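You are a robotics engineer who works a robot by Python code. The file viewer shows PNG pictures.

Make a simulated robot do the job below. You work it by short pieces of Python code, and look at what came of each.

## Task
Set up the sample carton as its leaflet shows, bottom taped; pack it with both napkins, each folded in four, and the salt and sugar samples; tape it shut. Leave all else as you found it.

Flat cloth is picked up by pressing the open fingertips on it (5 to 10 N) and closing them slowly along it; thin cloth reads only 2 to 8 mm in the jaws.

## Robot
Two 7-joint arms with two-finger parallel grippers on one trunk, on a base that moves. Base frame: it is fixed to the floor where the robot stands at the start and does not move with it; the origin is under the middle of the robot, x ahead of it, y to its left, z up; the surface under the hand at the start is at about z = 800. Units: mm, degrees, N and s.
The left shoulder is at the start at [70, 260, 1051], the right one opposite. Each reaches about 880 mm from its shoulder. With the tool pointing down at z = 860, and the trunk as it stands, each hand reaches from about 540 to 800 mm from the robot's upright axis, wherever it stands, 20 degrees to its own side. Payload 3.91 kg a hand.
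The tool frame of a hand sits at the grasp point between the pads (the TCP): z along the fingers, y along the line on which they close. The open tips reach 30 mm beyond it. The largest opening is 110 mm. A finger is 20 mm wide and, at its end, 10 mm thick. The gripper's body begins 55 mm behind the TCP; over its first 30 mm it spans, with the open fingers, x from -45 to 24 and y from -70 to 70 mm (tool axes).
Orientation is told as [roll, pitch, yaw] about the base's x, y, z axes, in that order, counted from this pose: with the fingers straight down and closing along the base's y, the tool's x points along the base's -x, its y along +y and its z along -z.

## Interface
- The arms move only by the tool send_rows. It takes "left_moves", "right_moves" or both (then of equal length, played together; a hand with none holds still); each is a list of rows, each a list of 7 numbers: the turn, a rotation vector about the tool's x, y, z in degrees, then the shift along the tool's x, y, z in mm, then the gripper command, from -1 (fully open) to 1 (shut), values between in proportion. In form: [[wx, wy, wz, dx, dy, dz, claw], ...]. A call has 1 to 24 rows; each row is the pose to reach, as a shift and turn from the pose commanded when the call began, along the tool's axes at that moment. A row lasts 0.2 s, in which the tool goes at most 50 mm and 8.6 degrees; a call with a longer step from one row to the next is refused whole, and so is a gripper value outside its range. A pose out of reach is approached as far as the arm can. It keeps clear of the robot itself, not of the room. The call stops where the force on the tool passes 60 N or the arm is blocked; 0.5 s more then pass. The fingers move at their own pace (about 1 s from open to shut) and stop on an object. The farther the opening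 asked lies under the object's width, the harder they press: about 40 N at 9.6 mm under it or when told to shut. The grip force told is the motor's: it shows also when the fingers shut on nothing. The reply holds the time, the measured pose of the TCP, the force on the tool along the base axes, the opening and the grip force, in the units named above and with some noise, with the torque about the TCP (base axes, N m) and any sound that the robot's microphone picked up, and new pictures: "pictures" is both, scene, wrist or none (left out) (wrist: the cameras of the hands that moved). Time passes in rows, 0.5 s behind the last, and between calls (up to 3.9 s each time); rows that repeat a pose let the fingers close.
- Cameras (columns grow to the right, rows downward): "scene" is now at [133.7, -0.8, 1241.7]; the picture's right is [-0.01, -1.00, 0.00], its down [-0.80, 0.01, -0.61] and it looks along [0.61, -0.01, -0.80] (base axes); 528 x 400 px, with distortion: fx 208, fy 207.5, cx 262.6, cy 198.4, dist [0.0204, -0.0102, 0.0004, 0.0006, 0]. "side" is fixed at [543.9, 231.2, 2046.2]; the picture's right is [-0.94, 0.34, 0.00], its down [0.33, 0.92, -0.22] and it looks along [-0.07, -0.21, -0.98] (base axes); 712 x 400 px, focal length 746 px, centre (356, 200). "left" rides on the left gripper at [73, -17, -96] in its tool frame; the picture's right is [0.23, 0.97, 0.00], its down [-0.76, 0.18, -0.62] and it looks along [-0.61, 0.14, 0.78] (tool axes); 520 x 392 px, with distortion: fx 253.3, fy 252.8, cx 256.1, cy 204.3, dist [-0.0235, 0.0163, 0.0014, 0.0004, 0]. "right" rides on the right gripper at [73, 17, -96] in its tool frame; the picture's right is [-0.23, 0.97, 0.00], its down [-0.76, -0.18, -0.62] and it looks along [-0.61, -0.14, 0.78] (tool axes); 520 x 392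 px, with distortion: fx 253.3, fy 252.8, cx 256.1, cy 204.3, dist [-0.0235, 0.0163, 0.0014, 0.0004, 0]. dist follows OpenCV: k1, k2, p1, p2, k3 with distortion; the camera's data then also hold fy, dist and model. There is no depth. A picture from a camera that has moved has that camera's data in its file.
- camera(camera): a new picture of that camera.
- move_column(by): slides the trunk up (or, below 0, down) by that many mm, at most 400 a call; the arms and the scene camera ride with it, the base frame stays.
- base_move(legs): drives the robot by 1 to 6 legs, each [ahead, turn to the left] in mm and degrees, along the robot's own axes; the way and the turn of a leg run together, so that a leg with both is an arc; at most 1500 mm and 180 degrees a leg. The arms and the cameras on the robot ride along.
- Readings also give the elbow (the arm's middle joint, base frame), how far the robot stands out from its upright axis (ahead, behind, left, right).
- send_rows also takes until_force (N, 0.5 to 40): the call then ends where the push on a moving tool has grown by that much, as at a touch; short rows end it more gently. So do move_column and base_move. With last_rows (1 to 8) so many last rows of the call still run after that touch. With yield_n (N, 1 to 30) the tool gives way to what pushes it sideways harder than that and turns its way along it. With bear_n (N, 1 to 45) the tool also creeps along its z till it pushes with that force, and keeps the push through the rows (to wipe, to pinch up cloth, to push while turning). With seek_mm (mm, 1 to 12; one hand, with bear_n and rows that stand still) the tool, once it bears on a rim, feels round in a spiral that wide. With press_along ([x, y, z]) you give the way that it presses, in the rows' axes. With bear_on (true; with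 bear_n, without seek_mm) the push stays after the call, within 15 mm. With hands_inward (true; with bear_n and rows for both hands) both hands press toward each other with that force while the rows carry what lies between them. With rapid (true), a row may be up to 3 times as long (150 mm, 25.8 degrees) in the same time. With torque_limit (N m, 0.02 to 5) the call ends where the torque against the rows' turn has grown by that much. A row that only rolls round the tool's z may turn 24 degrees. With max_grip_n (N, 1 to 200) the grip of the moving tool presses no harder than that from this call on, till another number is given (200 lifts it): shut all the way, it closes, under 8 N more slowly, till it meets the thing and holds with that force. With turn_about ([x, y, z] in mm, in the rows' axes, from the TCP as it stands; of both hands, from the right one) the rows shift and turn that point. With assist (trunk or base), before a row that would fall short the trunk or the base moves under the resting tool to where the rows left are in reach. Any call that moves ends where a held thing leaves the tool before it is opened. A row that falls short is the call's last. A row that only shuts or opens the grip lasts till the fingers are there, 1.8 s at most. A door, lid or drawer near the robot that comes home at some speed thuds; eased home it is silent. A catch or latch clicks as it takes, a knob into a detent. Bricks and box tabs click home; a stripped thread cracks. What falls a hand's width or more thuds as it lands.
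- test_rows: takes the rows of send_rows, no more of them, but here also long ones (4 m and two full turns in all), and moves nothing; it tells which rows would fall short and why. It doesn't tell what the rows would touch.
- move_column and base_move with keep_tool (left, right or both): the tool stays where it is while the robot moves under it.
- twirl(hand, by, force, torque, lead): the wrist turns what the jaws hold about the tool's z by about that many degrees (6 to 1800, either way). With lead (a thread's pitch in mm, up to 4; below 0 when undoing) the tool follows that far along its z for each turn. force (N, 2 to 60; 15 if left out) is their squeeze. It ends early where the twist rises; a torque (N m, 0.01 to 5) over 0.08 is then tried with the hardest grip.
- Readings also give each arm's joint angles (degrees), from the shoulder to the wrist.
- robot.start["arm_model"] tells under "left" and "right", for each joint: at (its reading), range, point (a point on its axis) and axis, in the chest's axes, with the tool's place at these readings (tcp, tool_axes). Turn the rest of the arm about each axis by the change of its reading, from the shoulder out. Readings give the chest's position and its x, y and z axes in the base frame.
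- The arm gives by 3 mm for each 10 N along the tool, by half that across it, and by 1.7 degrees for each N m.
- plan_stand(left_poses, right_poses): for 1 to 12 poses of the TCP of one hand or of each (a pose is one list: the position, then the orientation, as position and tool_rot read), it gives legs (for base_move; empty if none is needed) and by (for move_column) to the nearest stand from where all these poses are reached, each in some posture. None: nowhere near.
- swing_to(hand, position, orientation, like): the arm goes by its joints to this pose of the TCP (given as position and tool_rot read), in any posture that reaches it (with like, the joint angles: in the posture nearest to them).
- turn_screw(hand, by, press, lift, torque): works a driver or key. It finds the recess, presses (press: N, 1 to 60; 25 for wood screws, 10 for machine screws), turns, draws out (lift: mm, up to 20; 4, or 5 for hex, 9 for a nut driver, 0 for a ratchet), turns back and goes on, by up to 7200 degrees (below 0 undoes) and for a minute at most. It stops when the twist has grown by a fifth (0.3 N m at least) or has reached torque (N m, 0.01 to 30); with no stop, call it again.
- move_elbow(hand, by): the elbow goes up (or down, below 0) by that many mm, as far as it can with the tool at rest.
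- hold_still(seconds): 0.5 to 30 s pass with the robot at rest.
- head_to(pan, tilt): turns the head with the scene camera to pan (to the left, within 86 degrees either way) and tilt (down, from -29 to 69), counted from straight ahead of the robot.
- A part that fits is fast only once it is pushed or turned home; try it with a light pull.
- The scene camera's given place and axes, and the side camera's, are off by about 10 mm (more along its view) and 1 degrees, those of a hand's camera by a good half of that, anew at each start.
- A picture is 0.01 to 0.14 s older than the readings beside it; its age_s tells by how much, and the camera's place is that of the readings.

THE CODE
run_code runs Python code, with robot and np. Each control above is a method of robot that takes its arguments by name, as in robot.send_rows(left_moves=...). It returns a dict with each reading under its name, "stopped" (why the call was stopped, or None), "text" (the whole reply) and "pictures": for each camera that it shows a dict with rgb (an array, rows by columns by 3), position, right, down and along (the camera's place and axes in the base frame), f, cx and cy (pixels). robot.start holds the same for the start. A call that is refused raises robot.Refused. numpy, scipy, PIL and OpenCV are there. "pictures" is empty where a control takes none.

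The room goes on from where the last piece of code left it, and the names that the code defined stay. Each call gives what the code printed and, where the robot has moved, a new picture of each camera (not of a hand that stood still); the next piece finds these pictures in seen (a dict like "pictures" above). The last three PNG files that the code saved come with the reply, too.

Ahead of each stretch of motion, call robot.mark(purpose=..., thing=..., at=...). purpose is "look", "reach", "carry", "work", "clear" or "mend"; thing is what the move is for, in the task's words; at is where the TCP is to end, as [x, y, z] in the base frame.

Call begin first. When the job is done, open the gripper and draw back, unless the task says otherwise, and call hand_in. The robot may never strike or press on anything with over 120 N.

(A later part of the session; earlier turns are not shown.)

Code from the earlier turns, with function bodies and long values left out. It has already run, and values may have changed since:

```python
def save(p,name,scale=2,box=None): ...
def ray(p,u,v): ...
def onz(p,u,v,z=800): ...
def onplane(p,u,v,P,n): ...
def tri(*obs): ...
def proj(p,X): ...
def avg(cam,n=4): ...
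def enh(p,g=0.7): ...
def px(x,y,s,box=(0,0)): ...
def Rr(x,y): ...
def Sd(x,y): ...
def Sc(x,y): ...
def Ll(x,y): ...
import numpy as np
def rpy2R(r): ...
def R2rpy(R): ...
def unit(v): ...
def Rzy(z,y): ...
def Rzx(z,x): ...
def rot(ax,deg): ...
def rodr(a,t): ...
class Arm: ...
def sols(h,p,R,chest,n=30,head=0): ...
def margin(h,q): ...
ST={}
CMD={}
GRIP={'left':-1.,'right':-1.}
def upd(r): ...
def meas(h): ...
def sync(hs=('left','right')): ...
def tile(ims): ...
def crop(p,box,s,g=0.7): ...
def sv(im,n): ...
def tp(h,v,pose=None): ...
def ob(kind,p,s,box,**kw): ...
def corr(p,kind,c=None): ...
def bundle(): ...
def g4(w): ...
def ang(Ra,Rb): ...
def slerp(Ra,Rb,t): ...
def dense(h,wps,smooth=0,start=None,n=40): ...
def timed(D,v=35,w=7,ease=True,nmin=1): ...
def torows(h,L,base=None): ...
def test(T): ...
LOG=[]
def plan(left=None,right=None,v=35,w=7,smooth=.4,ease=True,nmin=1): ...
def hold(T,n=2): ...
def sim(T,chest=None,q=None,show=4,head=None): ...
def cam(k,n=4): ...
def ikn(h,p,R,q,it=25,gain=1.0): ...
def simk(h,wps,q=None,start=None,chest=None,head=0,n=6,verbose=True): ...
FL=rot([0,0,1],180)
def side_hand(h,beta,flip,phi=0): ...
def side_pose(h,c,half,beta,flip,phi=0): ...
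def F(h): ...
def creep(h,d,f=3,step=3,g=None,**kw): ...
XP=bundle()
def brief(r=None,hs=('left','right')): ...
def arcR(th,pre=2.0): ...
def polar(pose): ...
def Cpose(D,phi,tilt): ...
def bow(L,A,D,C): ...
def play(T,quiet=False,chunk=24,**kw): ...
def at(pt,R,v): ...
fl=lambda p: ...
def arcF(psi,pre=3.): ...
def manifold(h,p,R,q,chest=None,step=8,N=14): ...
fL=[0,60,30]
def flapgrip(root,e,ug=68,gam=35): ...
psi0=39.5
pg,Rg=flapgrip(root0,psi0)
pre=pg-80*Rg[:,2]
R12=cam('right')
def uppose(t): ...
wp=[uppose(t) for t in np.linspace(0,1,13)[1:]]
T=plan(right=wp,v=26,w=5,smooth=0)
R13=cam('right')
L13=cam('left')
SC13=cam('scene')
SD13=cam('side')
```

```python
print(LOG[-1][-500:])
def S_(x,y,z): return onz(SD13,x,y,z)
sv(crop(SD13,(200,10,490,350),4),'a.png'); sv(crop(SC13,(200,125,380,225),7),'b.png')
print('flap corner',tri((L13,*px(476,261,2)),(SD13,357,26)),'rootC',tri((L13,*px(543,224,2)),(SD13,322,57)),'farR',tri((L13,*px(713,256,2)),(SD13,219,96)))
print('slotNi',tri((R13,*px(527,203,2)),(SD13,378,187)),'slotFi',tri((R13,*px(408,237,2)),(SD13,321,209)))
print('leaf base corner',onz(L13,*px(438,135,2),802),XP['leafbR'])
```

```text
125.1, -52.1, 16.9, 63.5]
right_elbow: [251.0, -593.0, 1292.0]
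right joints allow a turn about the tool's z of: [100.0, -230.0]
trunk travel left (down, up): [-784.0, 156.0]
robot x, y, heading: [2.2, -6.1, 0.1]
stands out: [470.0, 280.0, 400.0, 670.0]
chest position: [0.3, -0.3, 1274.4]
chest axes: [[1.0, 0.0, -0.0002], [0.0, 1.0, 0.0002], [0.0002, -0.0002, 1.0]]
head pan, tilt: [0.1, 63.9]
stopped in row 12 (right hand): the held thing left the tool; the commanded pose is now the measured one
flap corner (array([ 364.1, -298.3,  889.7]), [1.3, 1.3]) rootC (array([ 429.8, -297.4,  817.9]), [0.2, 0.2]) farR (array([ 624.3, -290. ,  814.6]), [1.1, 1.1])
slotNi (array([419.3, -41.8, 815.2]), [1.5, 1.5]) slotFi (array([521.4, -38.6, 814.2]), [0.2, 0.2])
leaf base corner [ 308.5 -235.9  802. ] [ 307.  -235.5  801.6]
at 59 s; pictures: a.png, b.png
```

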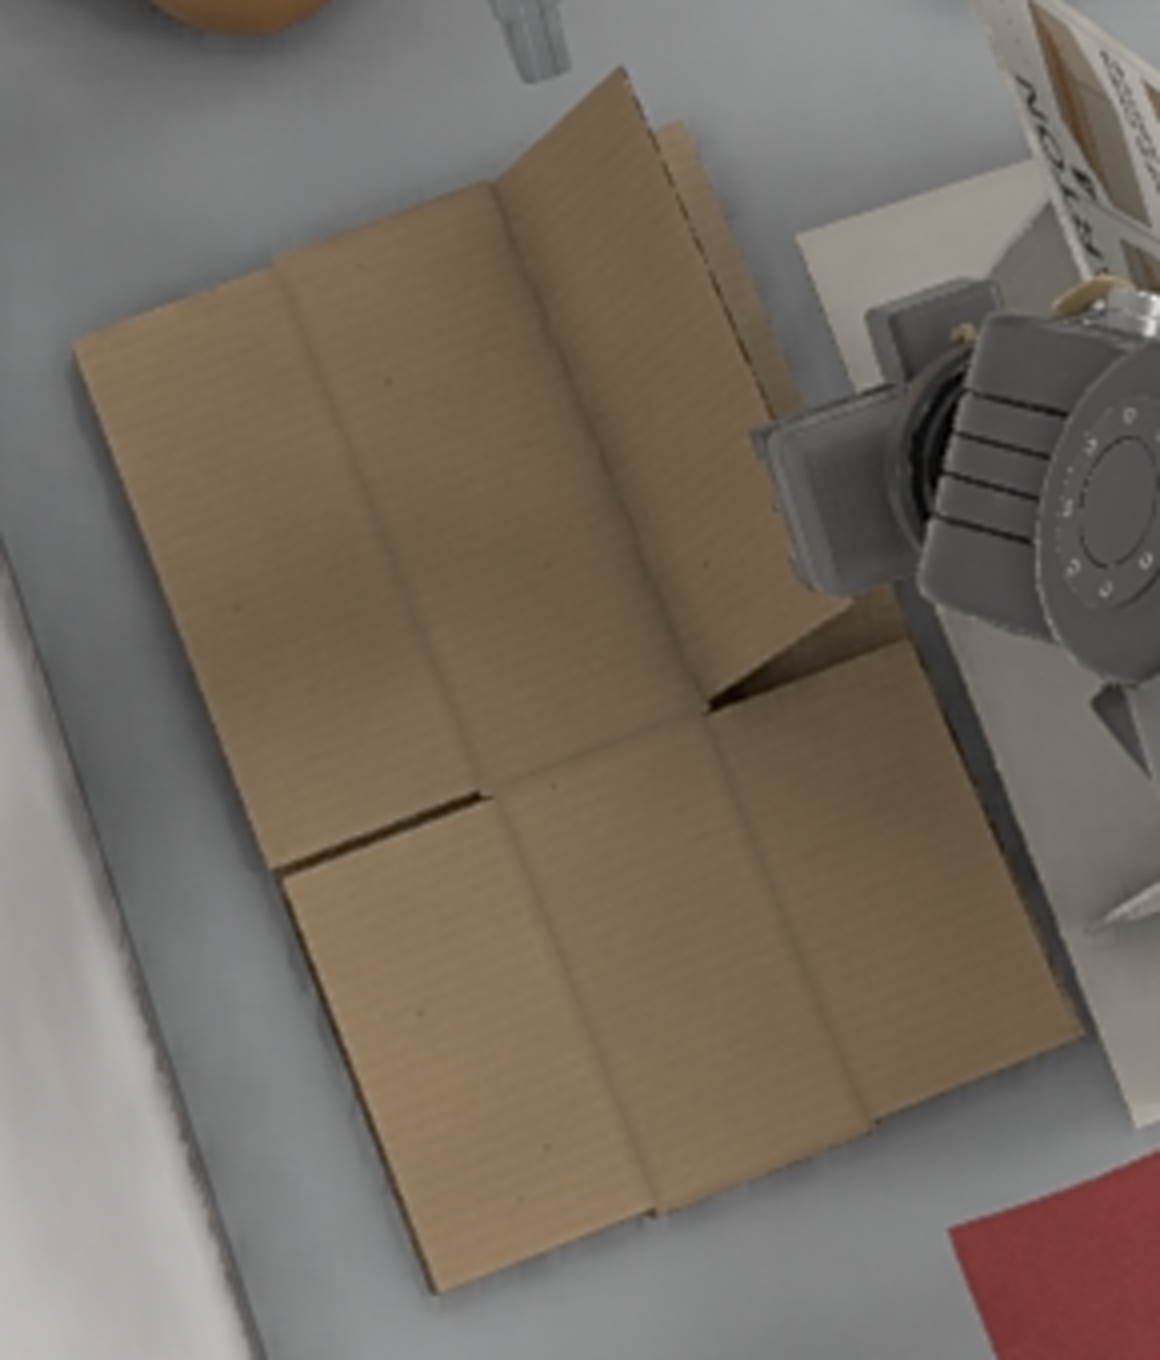

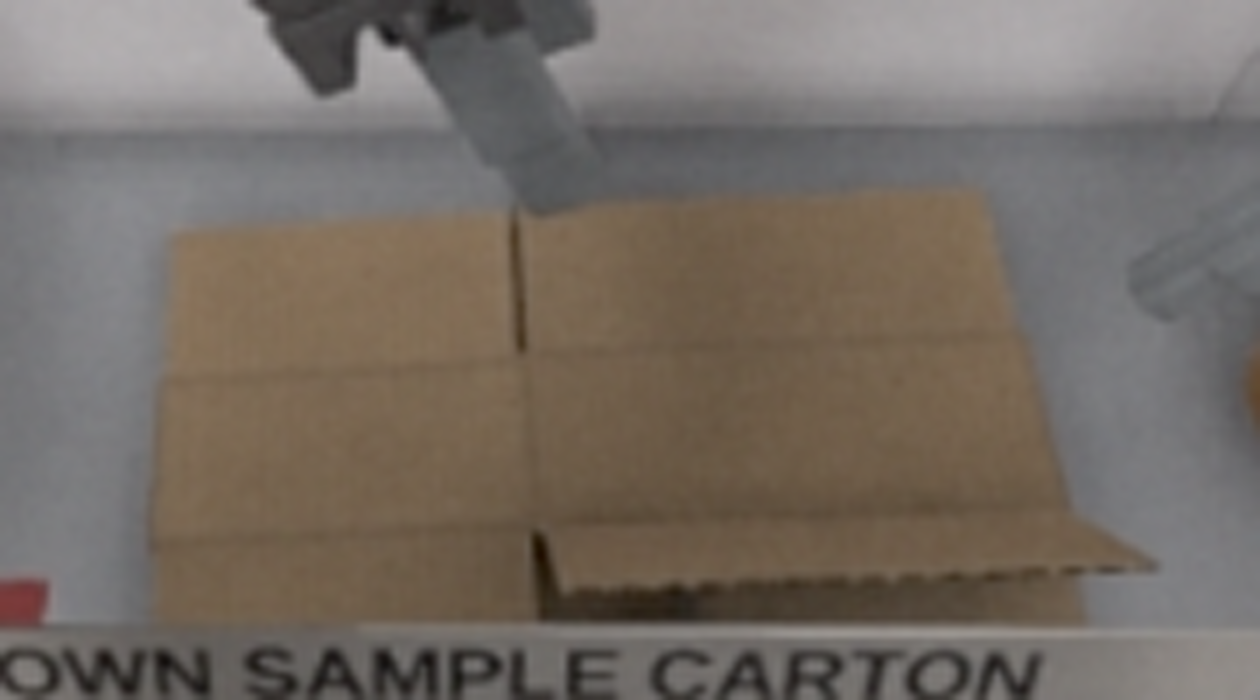

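```python
RLq=rot([1,0,0],-9)@rpy2R([0,0,-90])
pl,Rl=CMD['left']; pr,Rr0=CMD['right']
RR1=rpy2R([15,0,0])@FL
pRn=at([520,-335,860],RR1,[0,55,30])
wl=[(at([338,-60,960],RLq,[0,0,30]),RLq,1),(at([334,-72,877],RLq,[0,0,30]),RLq,1)]
wr=[([480,-290,990],slerp(Rr0,RR1,.7),-.6),(pRn,RR1,-1)]
T=plan(left=wl,right=wr,w=8); test(T); sim(T,show=5)
robot.mark(purpose="mend",thing="sample carton",at=fl(at([420,-72,877],RLq,[0,0,30])))
r=play(T)
T=plan(left=[(at([419,-72,877],RLq,[0,0,30]),RLq,1)],v=12); r=play(T)
L14=cam('left');R14=cam('right');SD14=cam('side');save(enh(L14),'a.png',3)
```

```text
TEST 14 rows: every row is in reach
l 0 0.1 [122, 14, -97, 126, -49, 14, 122] el [ 390.  322. 1469.] j5 [ 354.   96. 1418.] j6 [ 370.   57. 1354.]
l 5 0.0 [113, 1, -105, 124, -52, 3, 125] el [ 421.  235. 1418.] j5 [ 349.   32. 1327.] j6 [ 352.    9. 1253.]
l 10 0.0 [102, -11, -115, 116, -53, -6, 123] el [ 431.  160. 1336.] j5 [ 343.  -23. 1220.] j6 [ 336.  -30. 1144.]
l 13 0.1 [95, -13, -120, 111, -51, -10, 120] el [ 432.  147. 1294.] j5 [ 346.  -33. 1171.] j6 [ 334.  -38. 1094.]
left worst 0.1
r 0 0.1 [98, 65, -104, 124, -53, 17, 60] el [ 256. -591. 1293.] j5 [ 402. -411. 1262.] j6 [ 421. -377. 1195.]
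r 5 0.0 [99, 57, -108, 114, -58, 18, 21] el [ 301. -560. 1300.] j5 [ 454. -389. 1252.] j6 [ 469. -367. 1179.]
r 10 0.0 [96, 48, -115, 104, -56, 12, -18] el [ 344. -523. 1292.] j5 [ 494. -364. 1211.] j6 [ 504. -349. 1135.]
r 13 0.1 [92, 43, -119, 97, -51, 7, -37] el [ 365. -500. 1270.] j5 [ 512. -353. 1163.] j6 [ 520. -339. 1087.]
right worst 0.1
stopped: None | clock 62.6
L [333.2, -66.8, 905.8] [-0.1, -9.0, -89.9] F [0.3, 0.1, 0.4] M [-0.01, 0.03, 0.01] w 0.0 29.5 q [95, -13, -119, 111, -52, -10, 120]
R [519.9, -289.5, 903.1] [-15.1, -0.1, -179.9] F [0.2, -0.1, 0.1] M [-0.01, 0.04, 0.01] w 108.0 0.1 q [92, 43, -119, 97, -51, 8, -37]
stopped: None | clock 64.6
L [418.3, -66.2, 906.5] [-0.2, -9.0, -89.9] F [-0.3, -0.5, -0.1] M [0.04, 0.05, -0.01] w 0.0 30.0 q [95, -9, -120, 97, -50, -1, 105]
at 65 s; pictures: scene, right, left, side, a.png
```

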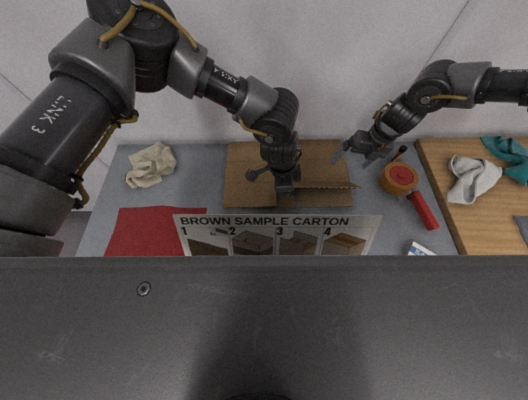

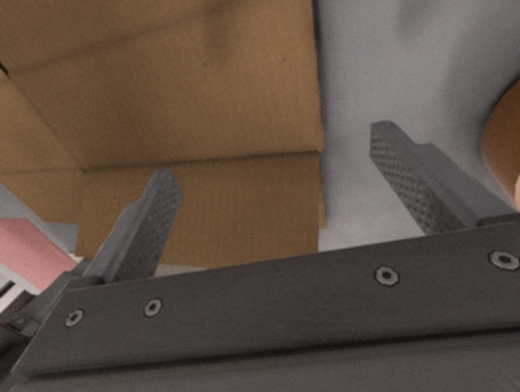

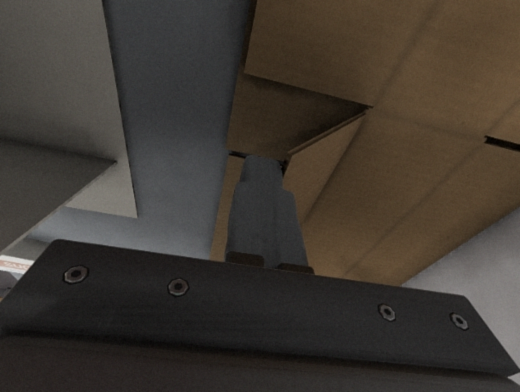

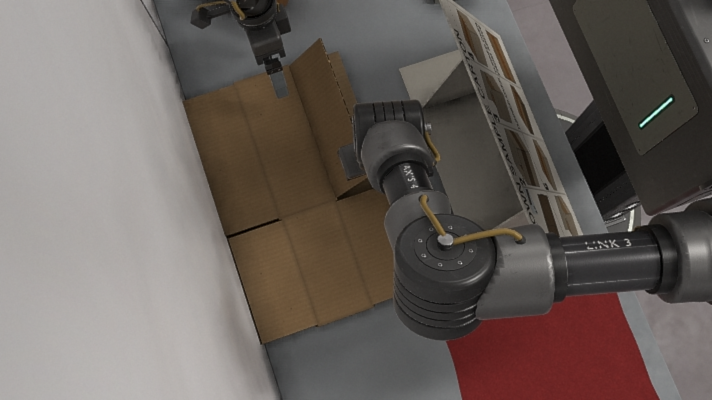

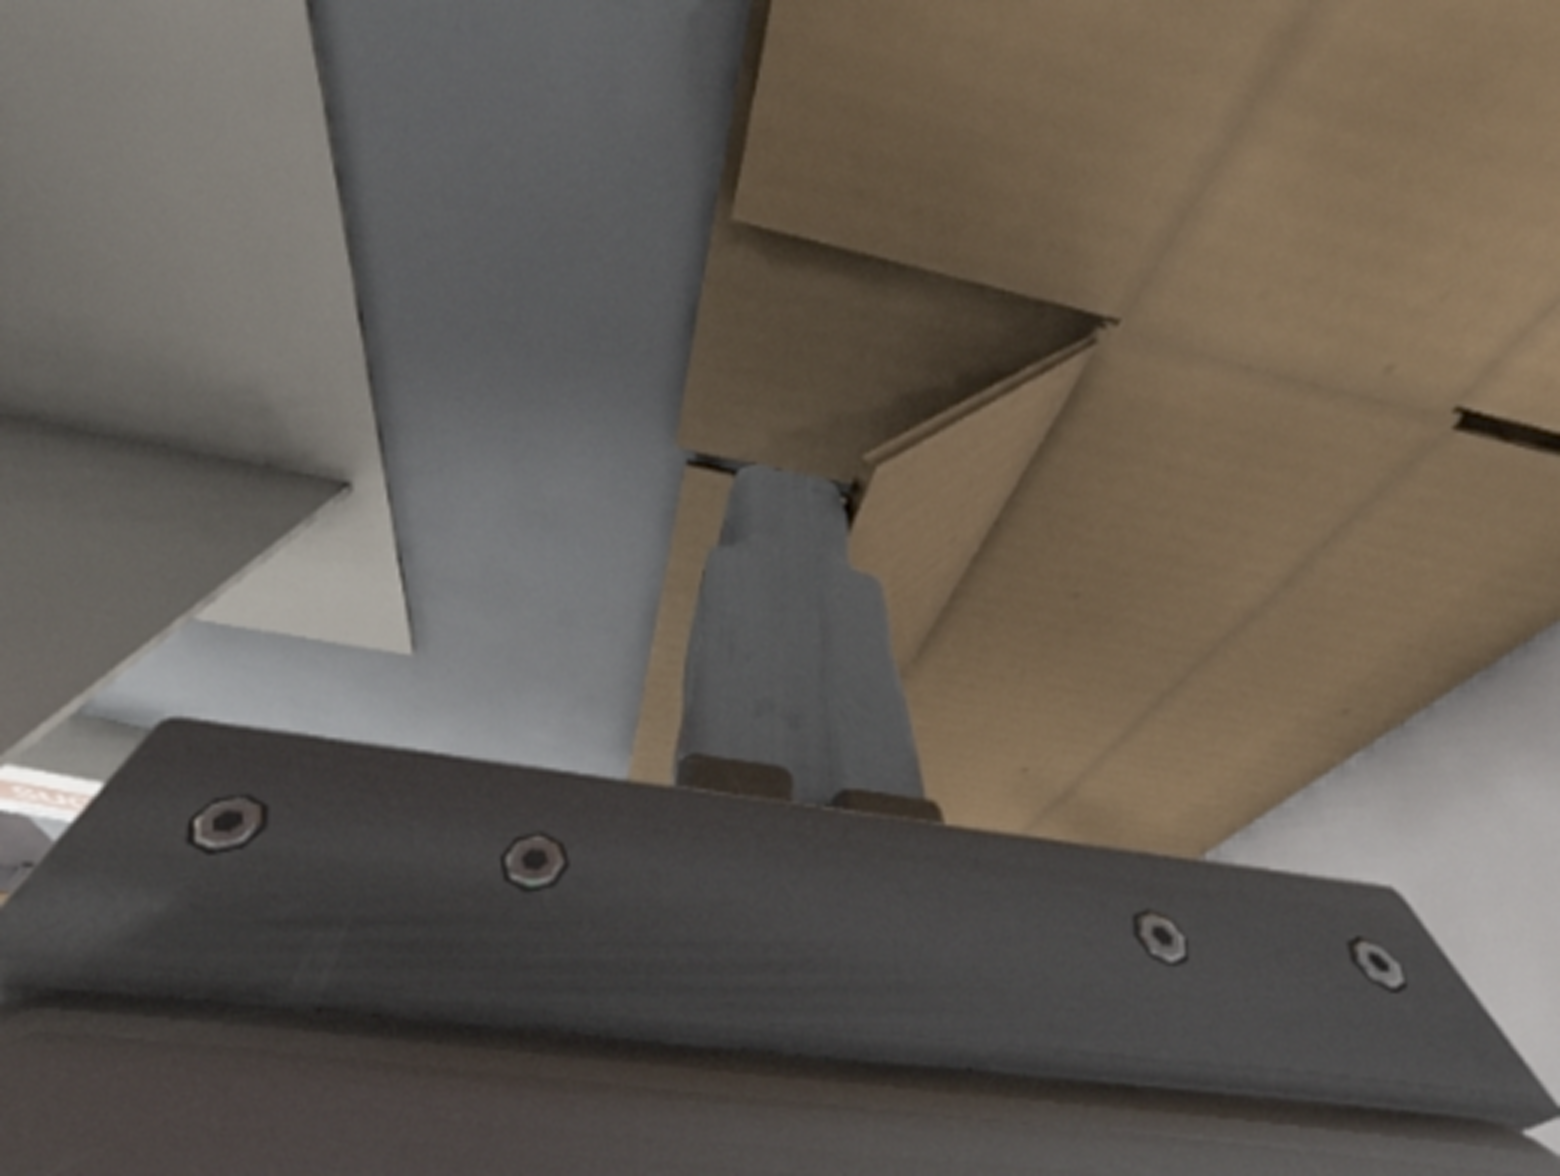

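```python
print('B corner',onz(L14,*px(681,447,3),803),'short corner',onz(L14,*px(733,219,3),812),'root',onz(L14,*px(1098,340,3),812),'flap corner',onplane(L14,*px(872,460,3),[0,-48,0],[0,1,0]))
print('C',onz(R14,323,151,814),onz(R14,313,0,814))
yB=onz(L14,*px(681,447,3),803)[1]; yD=onz(L14,*px(733,219,3),812)[1]; yC=onz(R14,323,151,814)[1]
ypin=yD-33
RLp=rot([0,1,0],1.0)@rot([1,0,0],-7)@rpy2R([0,0,-90])
pl,Rl=CMD['left']
wl=[([352,ypin+5,906],RLp,0.9),(at([400,ypin,872],RLp,fL),RLp,-1),(at([404,ypin,822],RLp,fL),RLp,-1)]
wr=[(at([520,yC-20,840],RR1,[0,55,30]),),(at([520,yC-14,820],RR1,[0,55,30]),),(at([520,yC-10,804],RR1,[0,55,30]),)]
T=plan(left=wl,right=wr,v=25,smooth=.2); test(T)
robot.mark(purpose="reach",thing="lower carton flap",at=fl(wl[-1][0]))
r=play(T); print(ST['left_elbow'])
L15=cam('left');save(enh(L15),'a.png',3)
```

```text
B corner [ 396.9 -112.5  803. ] short corner [399.6 -43.6 812. ] root [491.3 -49.9 812. ] flap corner [428.2 -48.  885.6]
C [ 488.8 -304.6  814. ] [ 581.2 -306.9  814. ]
TEST 11 rows: every row is in reach
stopped: None | clock 67.2
L [344.3, -72.1, 852.7] [-1.1, -6.9, -89.7] F [0.5, -0.1, 0.0] M [0.02, 0.08, 0.0] w 110.1 0.0 q [85, -13, -119, 101, -56, -12, 111]
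R [519.8, -269.5, 847.1] [-15.1, -0.1, 180.0] F [0.3, 0.3, 0.2] M [-0.07, 0.03, 0.01] w 108.0 0.0 q [85, 39, -119, 92, -46, 5, -38]
[430.0, 151.0, 1225.0]
at 67 s; pictures: scene, right, left, side, a.png
```

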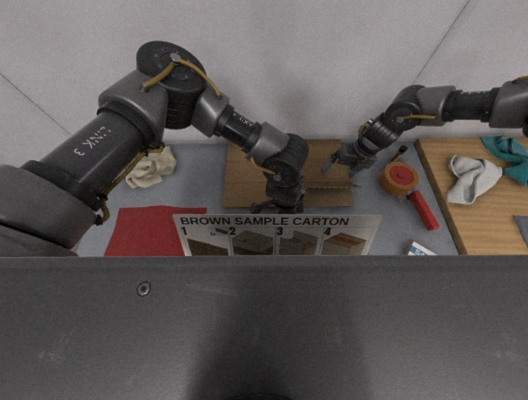

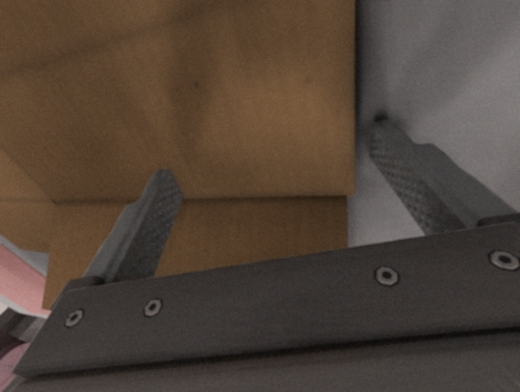

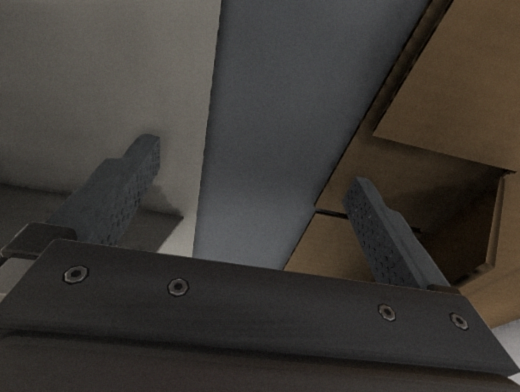

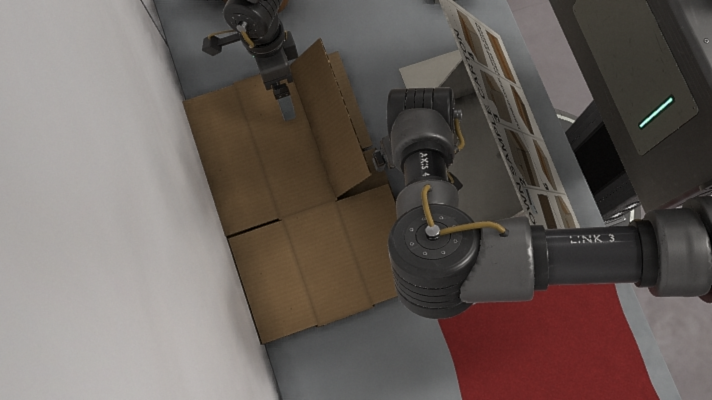

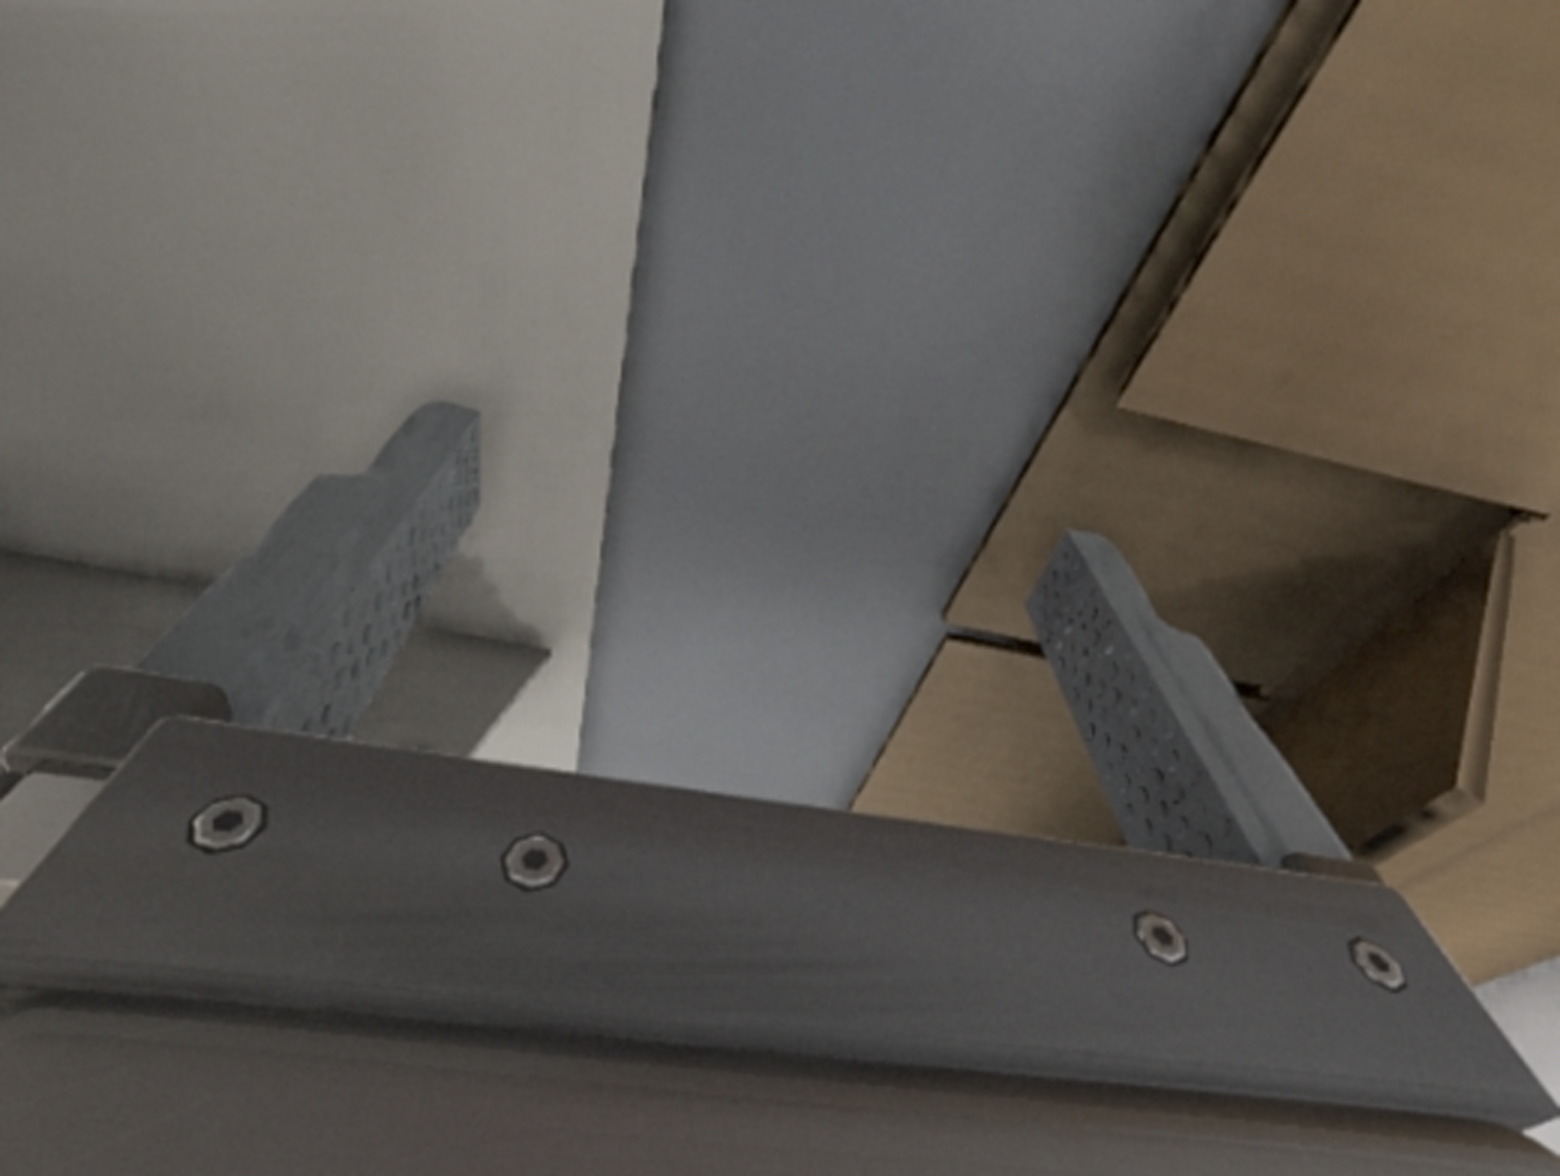

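```python
print(onplane(L15,*px(1478,798,3),[0,-48,0],[0,1,0]),onz(L15,*px(945,620,3),803))
RLp=rot([0,1,0],3.0)@rot([1,0,0],-7)@rpy2R([0,0,-90])
tgt=at([409,ypin,806],RLp,fL)
robot.mark(purpose="work",thing="lower carton flap",at=fl(tgt-[0,0,2]))
r=play(plan(left=[(tgt,RLp,-1)],v=8),quiet=True)
r=play({'left':[(tgt,RLp,-1)]*8},bear_n=24,bear_on=True)
print(tp('left',fL),tp('left',[0,-60,30]))
robot.mark(purpose="reach",thing="sample carton",at=fl(CMD['right'][0]+[0,10,0]))
r=creep('right',[0,16,0],f=3,step=2); print(tp('right',[0,55,30])); brief(None,['left'])
```

```text
[426.2 -48.  885.4] [ 394.3 -111.5  803. ]
NOTE ['left_mean force: [-1.85, 3.53, 18.32]', 'left_still pressing with: 24', 'right_mean force: [0.32, 0.22, 0.17]']
stopped: None | clock 69.8
L [349.0, -72.4, 834.2] [-0.6, -6.5, -89.3] F [-2.8, 4.7, 22.9] M [0.33, -1.16, 0.28] w 109.6 0.0 q [82, -13, -120, 97, -56, -12, 109]
[408.7 -75.1 803.8] [288.7 -76.5 805. ]
NOTE ['left_still pressing with: 24']
stopped: stopped in row 6 (right hand): the force on the tool changed by as much as was asked; the commanded pose now lies on the row's line, as far along as the tool got | clock 71.6
R [518.5, -260.4, 848.0] [-14.9, 0.0, 180.0] F [0.9, -1.3, 0.4] M [-0.09, 0.02, 0.02] w 108.2 0.9 q [85, 38, -118, 92, -46, 4, -37]
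[ 518.5 -305.8  804.9]
L [349.0, -72.5, 834.2] [-0.6, -6.5, -89.3] F [-2.6, 5.0, 22.6] M [0.32, -1.11, 0.31] w 109.6 0.1 q [82, -13, -120, 97, -56, -12, 109]
at 72 s; pictures: scene, right, left, side
```

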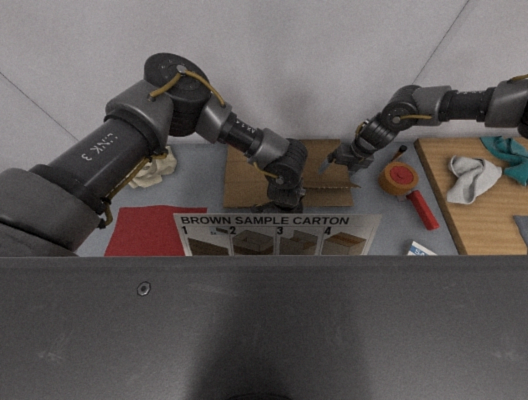

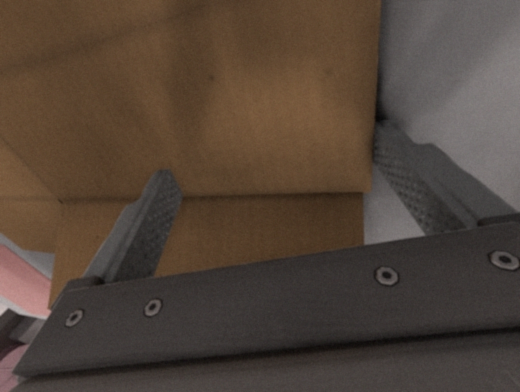

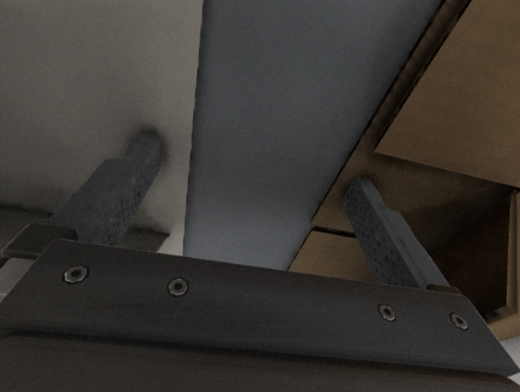

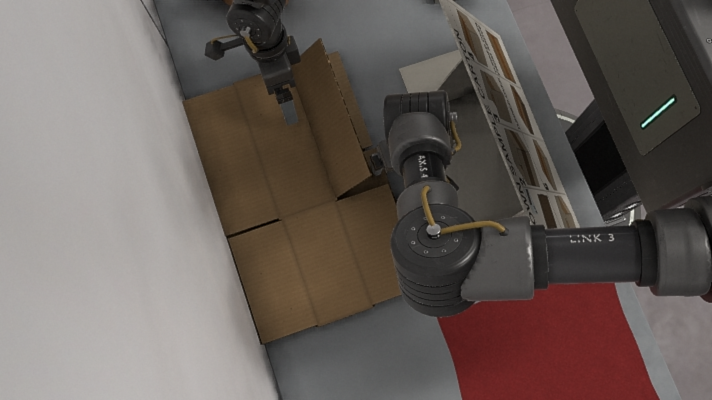

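```python
pC1,RC1=CMD['right'][0].copy(),CMD['right'][1].copy(); Wb=190.
def arcC(th,pre):
    t=np.radians(th); t0=np.radians(2.8); r=Wb-pre
    return pC1+np.array([0,Wb*np.cos(t0)-r*np.cos(t),r*np.sin(t)-Wb*np.sin(t0)])
robot.mark(purpose="work",thing="sample carton",at=fl(arcC(32,4)))
T={'right':[(arcC(t,pr),RC1,-1) for t,pr in[(2.8,2.5),(3.2,4.5),(5,4.5),(8,4.5),(12,4.5),(16,4.5),(20,4.5),(24,4.5),(28,4.5),(32,4.5),(32,4.5),(32,4.5)]]}
r=play(T); brief(None,['left'])
```

```text
NOTE ['left_mean force: [-2.74, 5.82, 23.24]', 'left_still pressing with: 24', 'right_mean force: [1.28, -9.98, 4.09]']
stopped: None | clock 74.1
R [518.8, -233.3, 939.1] [-13.8, 0.1, 179.9] F [1.3, -9.8, 4.2] M [-0.64, 0.01, 0.07] w 109.1 4.1 q [94, 38, -114, 101, -56, 6, -27]
L [349.1, -72.8, 834.3] [-0.7, -6.4, -89.0] F [-2.9, 6.4, 23.4] M [0.4, -1.21, 0.43] w 109.6 0.2 q [82, -13, -120, 97, -56, -12, 109]
at 74 s; pictures: scene, right, side
```

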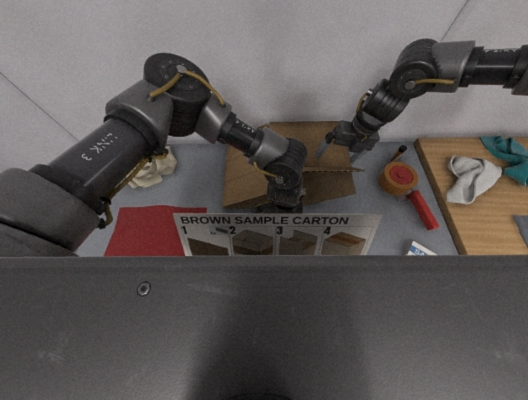

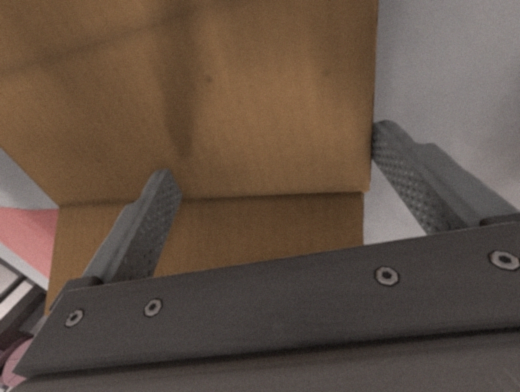

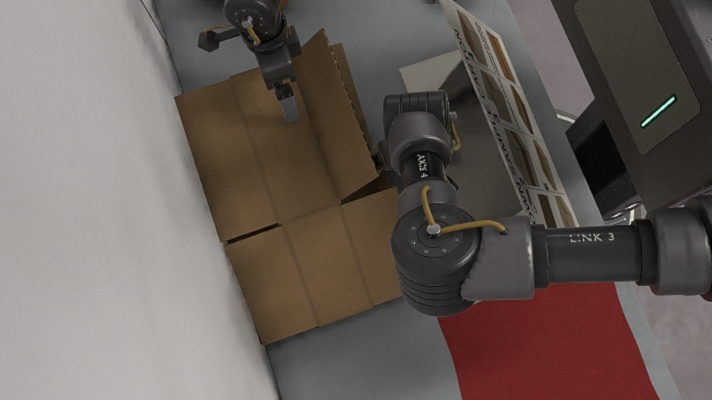

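```python
robot.mark(purpose="work",thing="sample carton",at=fl(arcC(70,6)))
T={'right':[(arcC(t,pr),RC1,-1) for t,pr in[(35,4),(40,4),(46,4),(52,4.5),(58,5),(64,5.5),(68,6),(70,6),(70,6),(70,6)]]}
r=play(T); brief(None,['left'])
L16=cam('left');R16=cam('right');SC16=cam('scene');save(enh(L16),'a.png',2); sv(crop(SC16,(180,80,400,225),6),'b.png')
```

```text
NOTE ['left_mean force: [-3.04, 4.81, 22.9]', 'left_still pressing with: 24', 'right_mean force: [0.7, -1.23, 0.05]']
stopped: None | clock 76.3
R [518.3, -134.0, 1012.3] [-14.9, 0.0, 180.0] F [-0.1, -1.3, 0.0] M [-0.09, 0.05, -0.01] w 108.2 1.3 q [100, 27, -108, 103, -60, 9, -13]
L [349.1, -72.6, 834.4] [-0.8, -6.5, -89.2] F [-2.8, 5.0, 22.7] M [0.32, -1.14, 0.33] w 109.6 0.1 q [82, -13, -121, 97, -56, -12, 108]
at 76 s; pictures: scene, right, side, a.png, b.png
```

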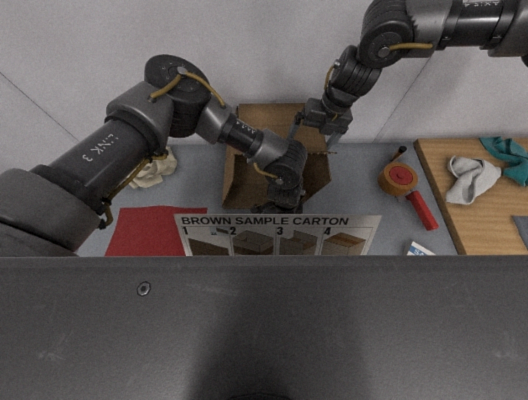

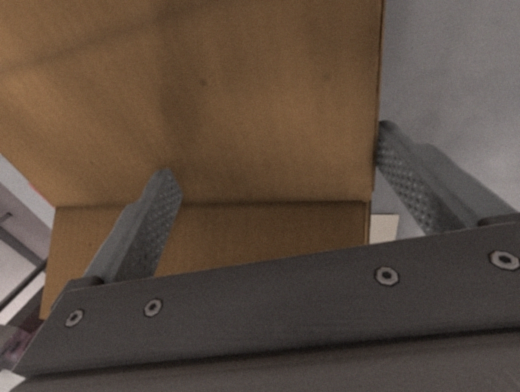

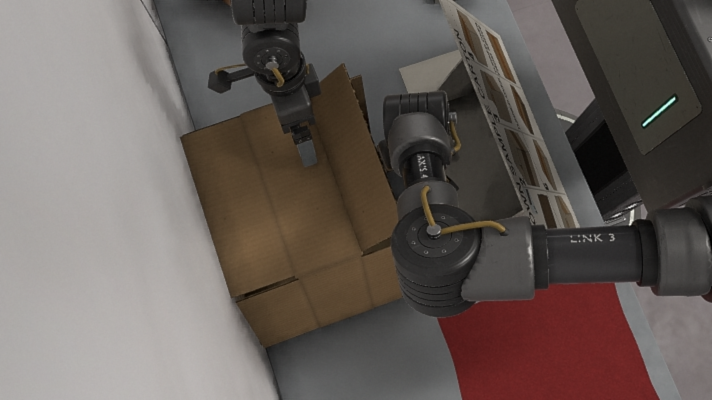

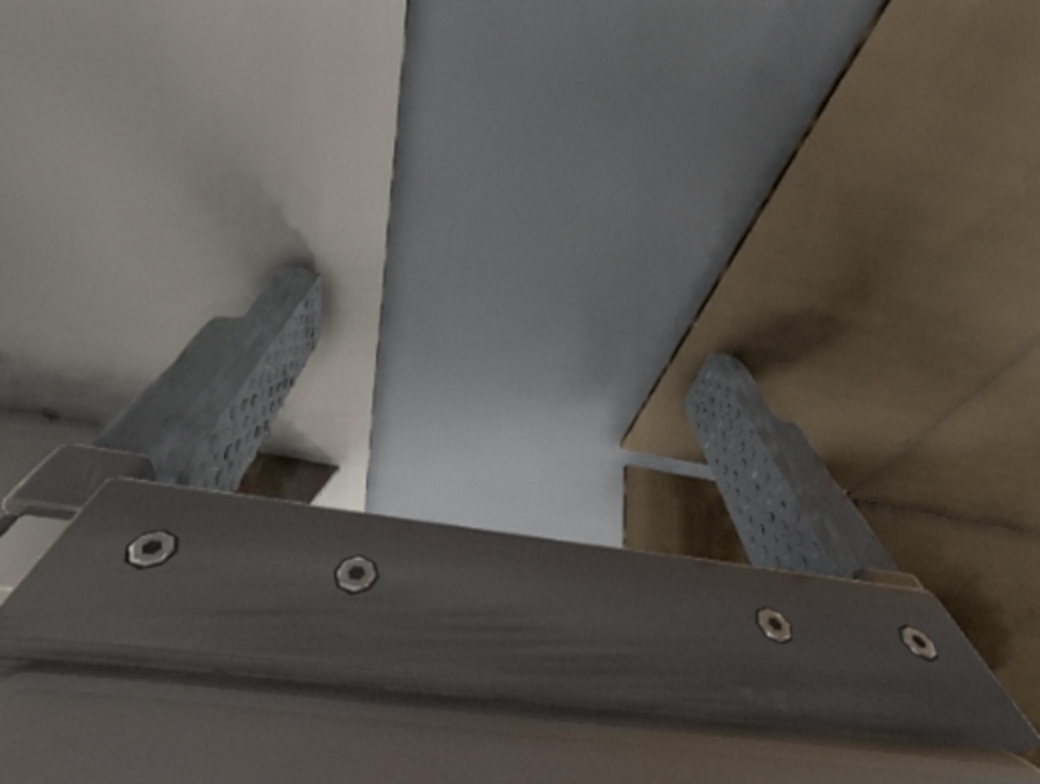

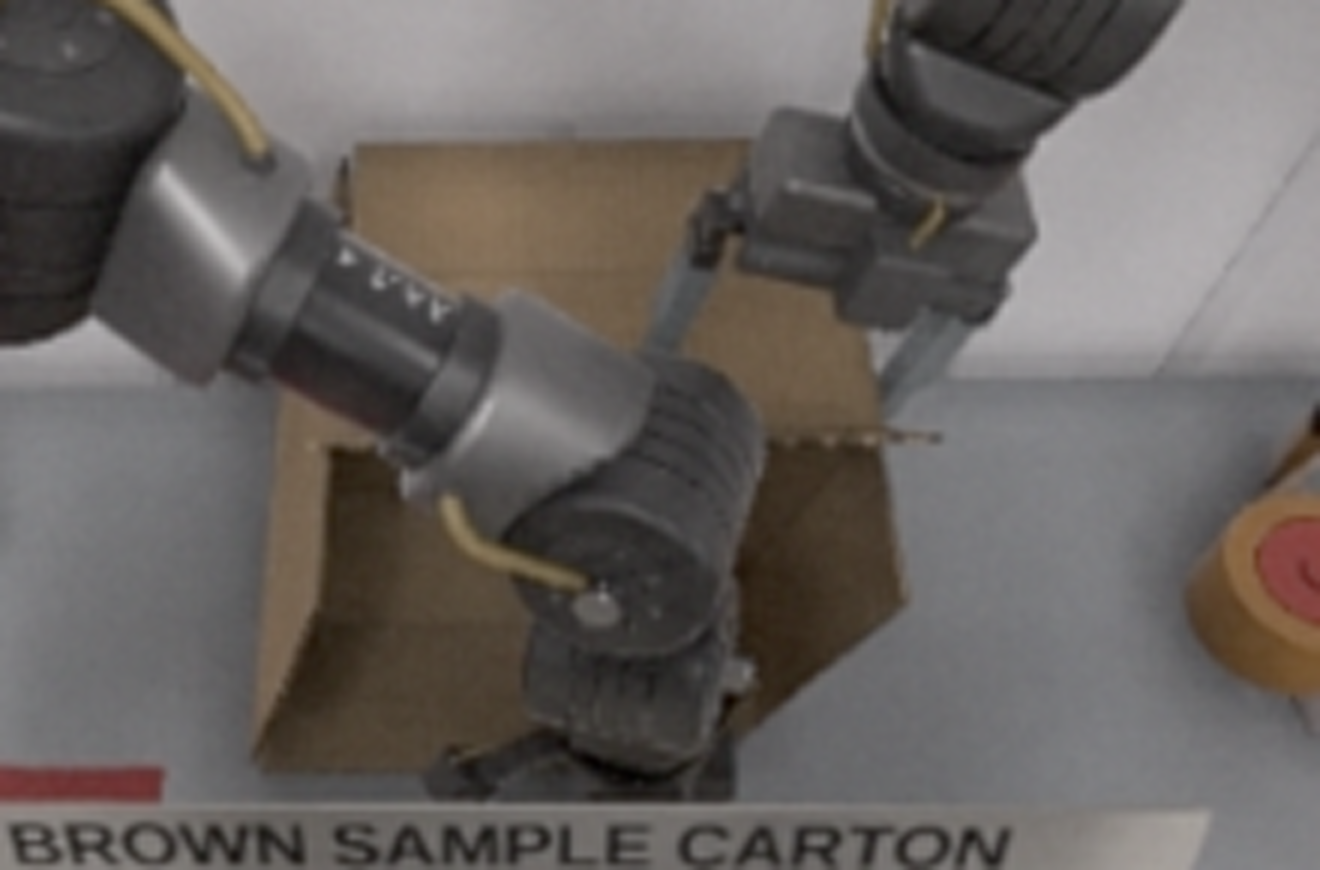

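```python
edge=lambda w:np.array([0,w/2,30.])
e0=tp('right',edge(108.2)); print(e0,'top wall',onplane(R16,372,201,[490,0,0],[1,0,0]))
rows=[]
for t,w in[(74,100),(78,88),(82,75),(85,62),(87.5,52),(88.5,46),(88.5,46)]:
    e=tp('right',edge(110),(arcC(t,6),RC1))+[0,0,3*(t-70)/18.5]
    rows.append((at(e,RC1,edge(w)),RC1,g4(w)))
robot.mark(purpose="work",thing="sample carton",at=fl(rows[-1][0]))
r=play({'right':rows}); print(tp('right',edge(46)),tp('right',[0,-23,30]))
r=creep('right',[0,0,-18],f=4,step=2); print(tp('right',edge(46)),tp('right',[0,-23,30])); brief(None,['left'])
```

```text
[ 518.3 -178.6  969.4] top wall [ 490.  -178.5  985.8]
NOTE ['left_still pressing with: 24']
stopped: None | clock 78.0
R [518.0, -107.0, 1020.0] [-15.5, 0.3, 179.9] F [-0.4, -1.4, 3.6] M [0.07, 0.11, -0.01] w 47.0 6.2 q [100, 24, -106, 103, -61, 9, -10]
[ 518.2 -121.1  984.9] [518.2 -76.8 997.2]
NOTE ['left_still pressing with: 24']
stopped: stopped in row 3 (right hand): the force on the tool changed by as much as was asked; the commanded pose now lies on the row's line, as far along as the tool got | clock 79.1
R [518.1, -106.4, 1020.4] [-15.2, 0.3, 180.0] F [0.1, -1.1, 0.7] M [0.0, 0.05, 0.01] w 45.8 0.9 q [100, 24, -106, 102, -61, 9, -10]
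[ 518.3 -120.7  985.4] [518.2 -76.3 997.5]
L [349.1, -72.6, 834.2] [-0.6, -6.5, -89.2] F [-3.0, 4.9, 24.1] M [0.34, -1.21, 0.33] w 109.6 0.1 q [82, -13, -121, 97, -56, -12, 108]
at 79 s; pictures: scene, right, side
```

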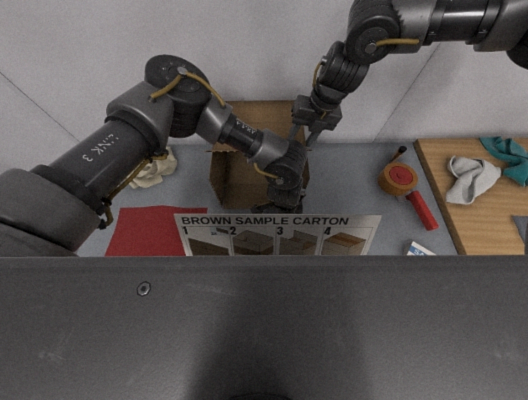

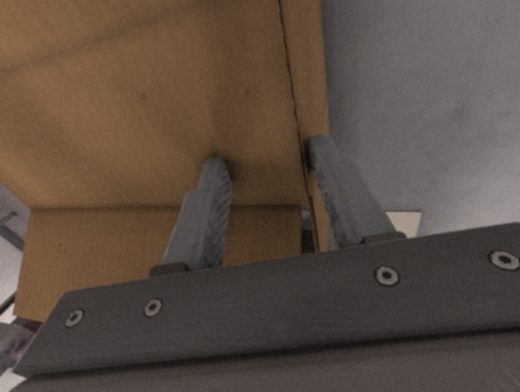

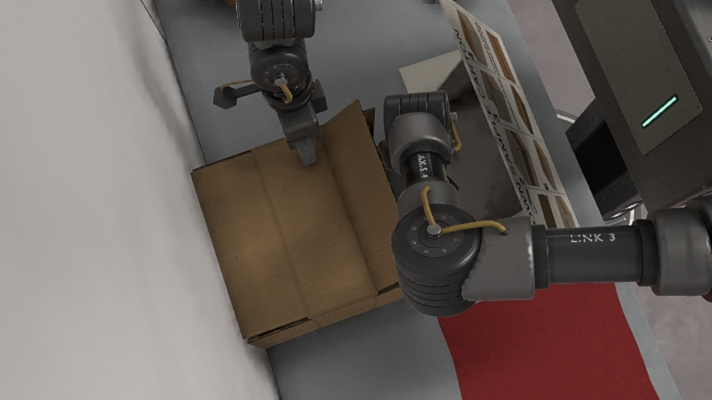

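```python
def cat(*Ts): return {h:sum([T[h] for T in Ts],[]) for h in Ts[0]}
up_=np.array([0,-23,30.]); u0=tp('right',up_,CMD['right']); print(u0)
def over(th,press=2.6):
    t=np.radians(th); tilt=15-11*np.clip((th-90)/35,0,1); R=rpy2R([tilt,0,0])@FL
    pt=np.array([u0[0]+15*np.clip((th-95)/60,0,1)*0,u0[1]+192*(np.cos(np.radians(88.5))-np.cos(t)),u0[2]-192*(1-np.sin(t))-press])
    return (at(pt,R,up_),R,GRIP['right'])
robot.mark(purpose="work",thing="sample carton",at=fl(over(88.5)[0]))
r=play({'right':[over(88.5,1.5),over(88.5,2.6),over(88.5,2.6)]})
sync(['left']); pl,Rl=CMD['left']
robot.mark(purpose="clear",thing="lower carton flap",at=[352,-50,1100])
T=plan(left=[(pl+[-2,3,25],Rl),([348,-55,1000],RLq),([355,-30,1100],RLq)],smooth=.3); r=play(T); brief(None,['right'])
```

```text
[518.2 -76.3 997.5]
NOTE ['left_still pressing with: 24']
stopped: None | clock 79.7
R [518.2, -105.9, 1020.4] [-14.9, 0.0, 180.0] F [0.1, -0.9, 5.9] M [0.12, 0.07, 0.03] w 45.8 0.1 q [100, 24, -106, 102, -61, 9, -10]
OFF left 14.5 2.1
stopped: None | clock 82.7
L [366.3, -29.5, 1090.9] [-2.1, -9.1, -90.0] F [-2.0, 0.0, 2.6] M [0.04, -0.07, 0.04] w 109.8 0.0 q [109, 2, -96, 118, -67, 12, 120]
R [518.5, -106.7, 1020.2] [-15.1, 0.0, -179.9] F [-0.3, -0.9, 7.5] M [0.19, 0.06, 0.06] w 45.8 0.2 q [100, 24, -106, 102, -61, 9, -10]
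at 83 s; pictures: scene, left, side
```

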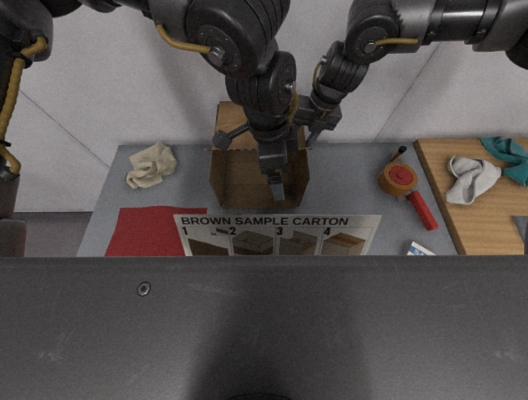

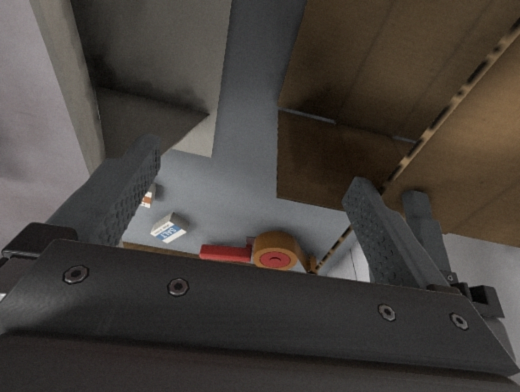

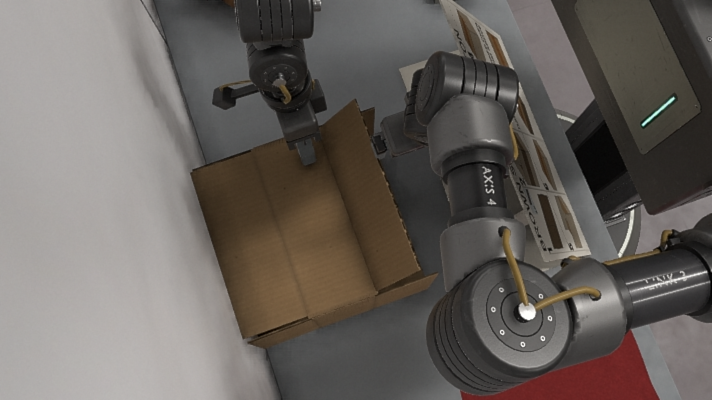

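```python
sync(['left']); pl,Rl=CMD['left']
RLs=side_hand('left',30,1)
Rmid=slerp(Rl,RLs,.5)
wl=[(pl+[-8,5,45],Rl),([400,150,1170],slerp(Rl,RLs,.25)),([500,330,1120],slerp(Rl,RLs,.7))]
TL=plan(left=wl,w=7.5)['left']; n=len(TL); print(n)
ths=[88.5]*4+list(88.5+(156-88.5)*np.array([t*t*(3-2*t) for t in np.linspace(0,1,max(n-4,16)+1)[1:]]))
TR=[over(t) for t in ths]; TL+=[TL[-1]]*(len(TR)-len(TL))
T=hold({'left':TL,'right':TR},2); test(T); sim({'left':TL},show=4)
robot.mark(purpose="work",thing="sample carton",at=fl(TR[-1][0]))
r=play(T)
```

```text
15
TEST 22 rows: every row is in reach
l 0 0.0 [110, 2, -94, 119, -68, 13, 120] el [ 425.  243. 1407.] j5 [ 358.   23. 1365.] j6 [ 371.    2. 1291.]
l 4 0.0 [116, 21, -90, 136, -68, 9, 114] el [ 395.  367. 1438.] j5 [ 333.  144. 1406.] j6 [ 354.  119. 1336.]
l 8 7.8 [145, 39, -144, 141, -25, -5, 73] el [ 265.  483. 1514.] j5 [ 342.  304. 1383.] j6 [ 362.  270. 1316.]
l 12 0.1 [132, 76, -144, 130, -16, 0, 17] el [ 168.  622. 1333.] j5 [ 335.  471. 1270.] j6 [ 377.  421. 1229.]
l 16 0.0 [127, 80, -144, 122, -8, 9, 5] el [ 152.  629. 1308.] j5 [ 339.  510. 1233.] j6 [ 392.  465. 1199.]
l 19 0.0 [127, 80, -144, 122, -8, 9, 5] el [ 152.  629. 1308.] j5 [ 339.  510. 1233.] j6 [ 392.  465. 1199.]
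left worst 7.8
NOTE ['stops so far: 1, the hardest at 67 N']
stopped: stopped in row 17 (right hand): the force on the tool passed its limit at 67 N (the readings are from after the stop); the commanded pose is now the measured one | clock 86.5
L [503.1, 330.4, 1116.4] [64.5, -13.4, -135.3] F [0.9, 0.0, 0.3] M [0.05, 0.07, -0.06] w 110.1 0.1 q [86, 83, -96, 122, -18, 10, 4]
R [523.1, 52.3, 969.9] [-3.6, -0.3, -179.8] F [-2.1, -3.7, 8.8] M [-0.06, 0.13, 0.1] w 46.1 1.4 q [96, -8, -110, 74, -68, 12, -6]
at 87 s; hardest force stop 67 N; pictures: scene, right, left, side
```

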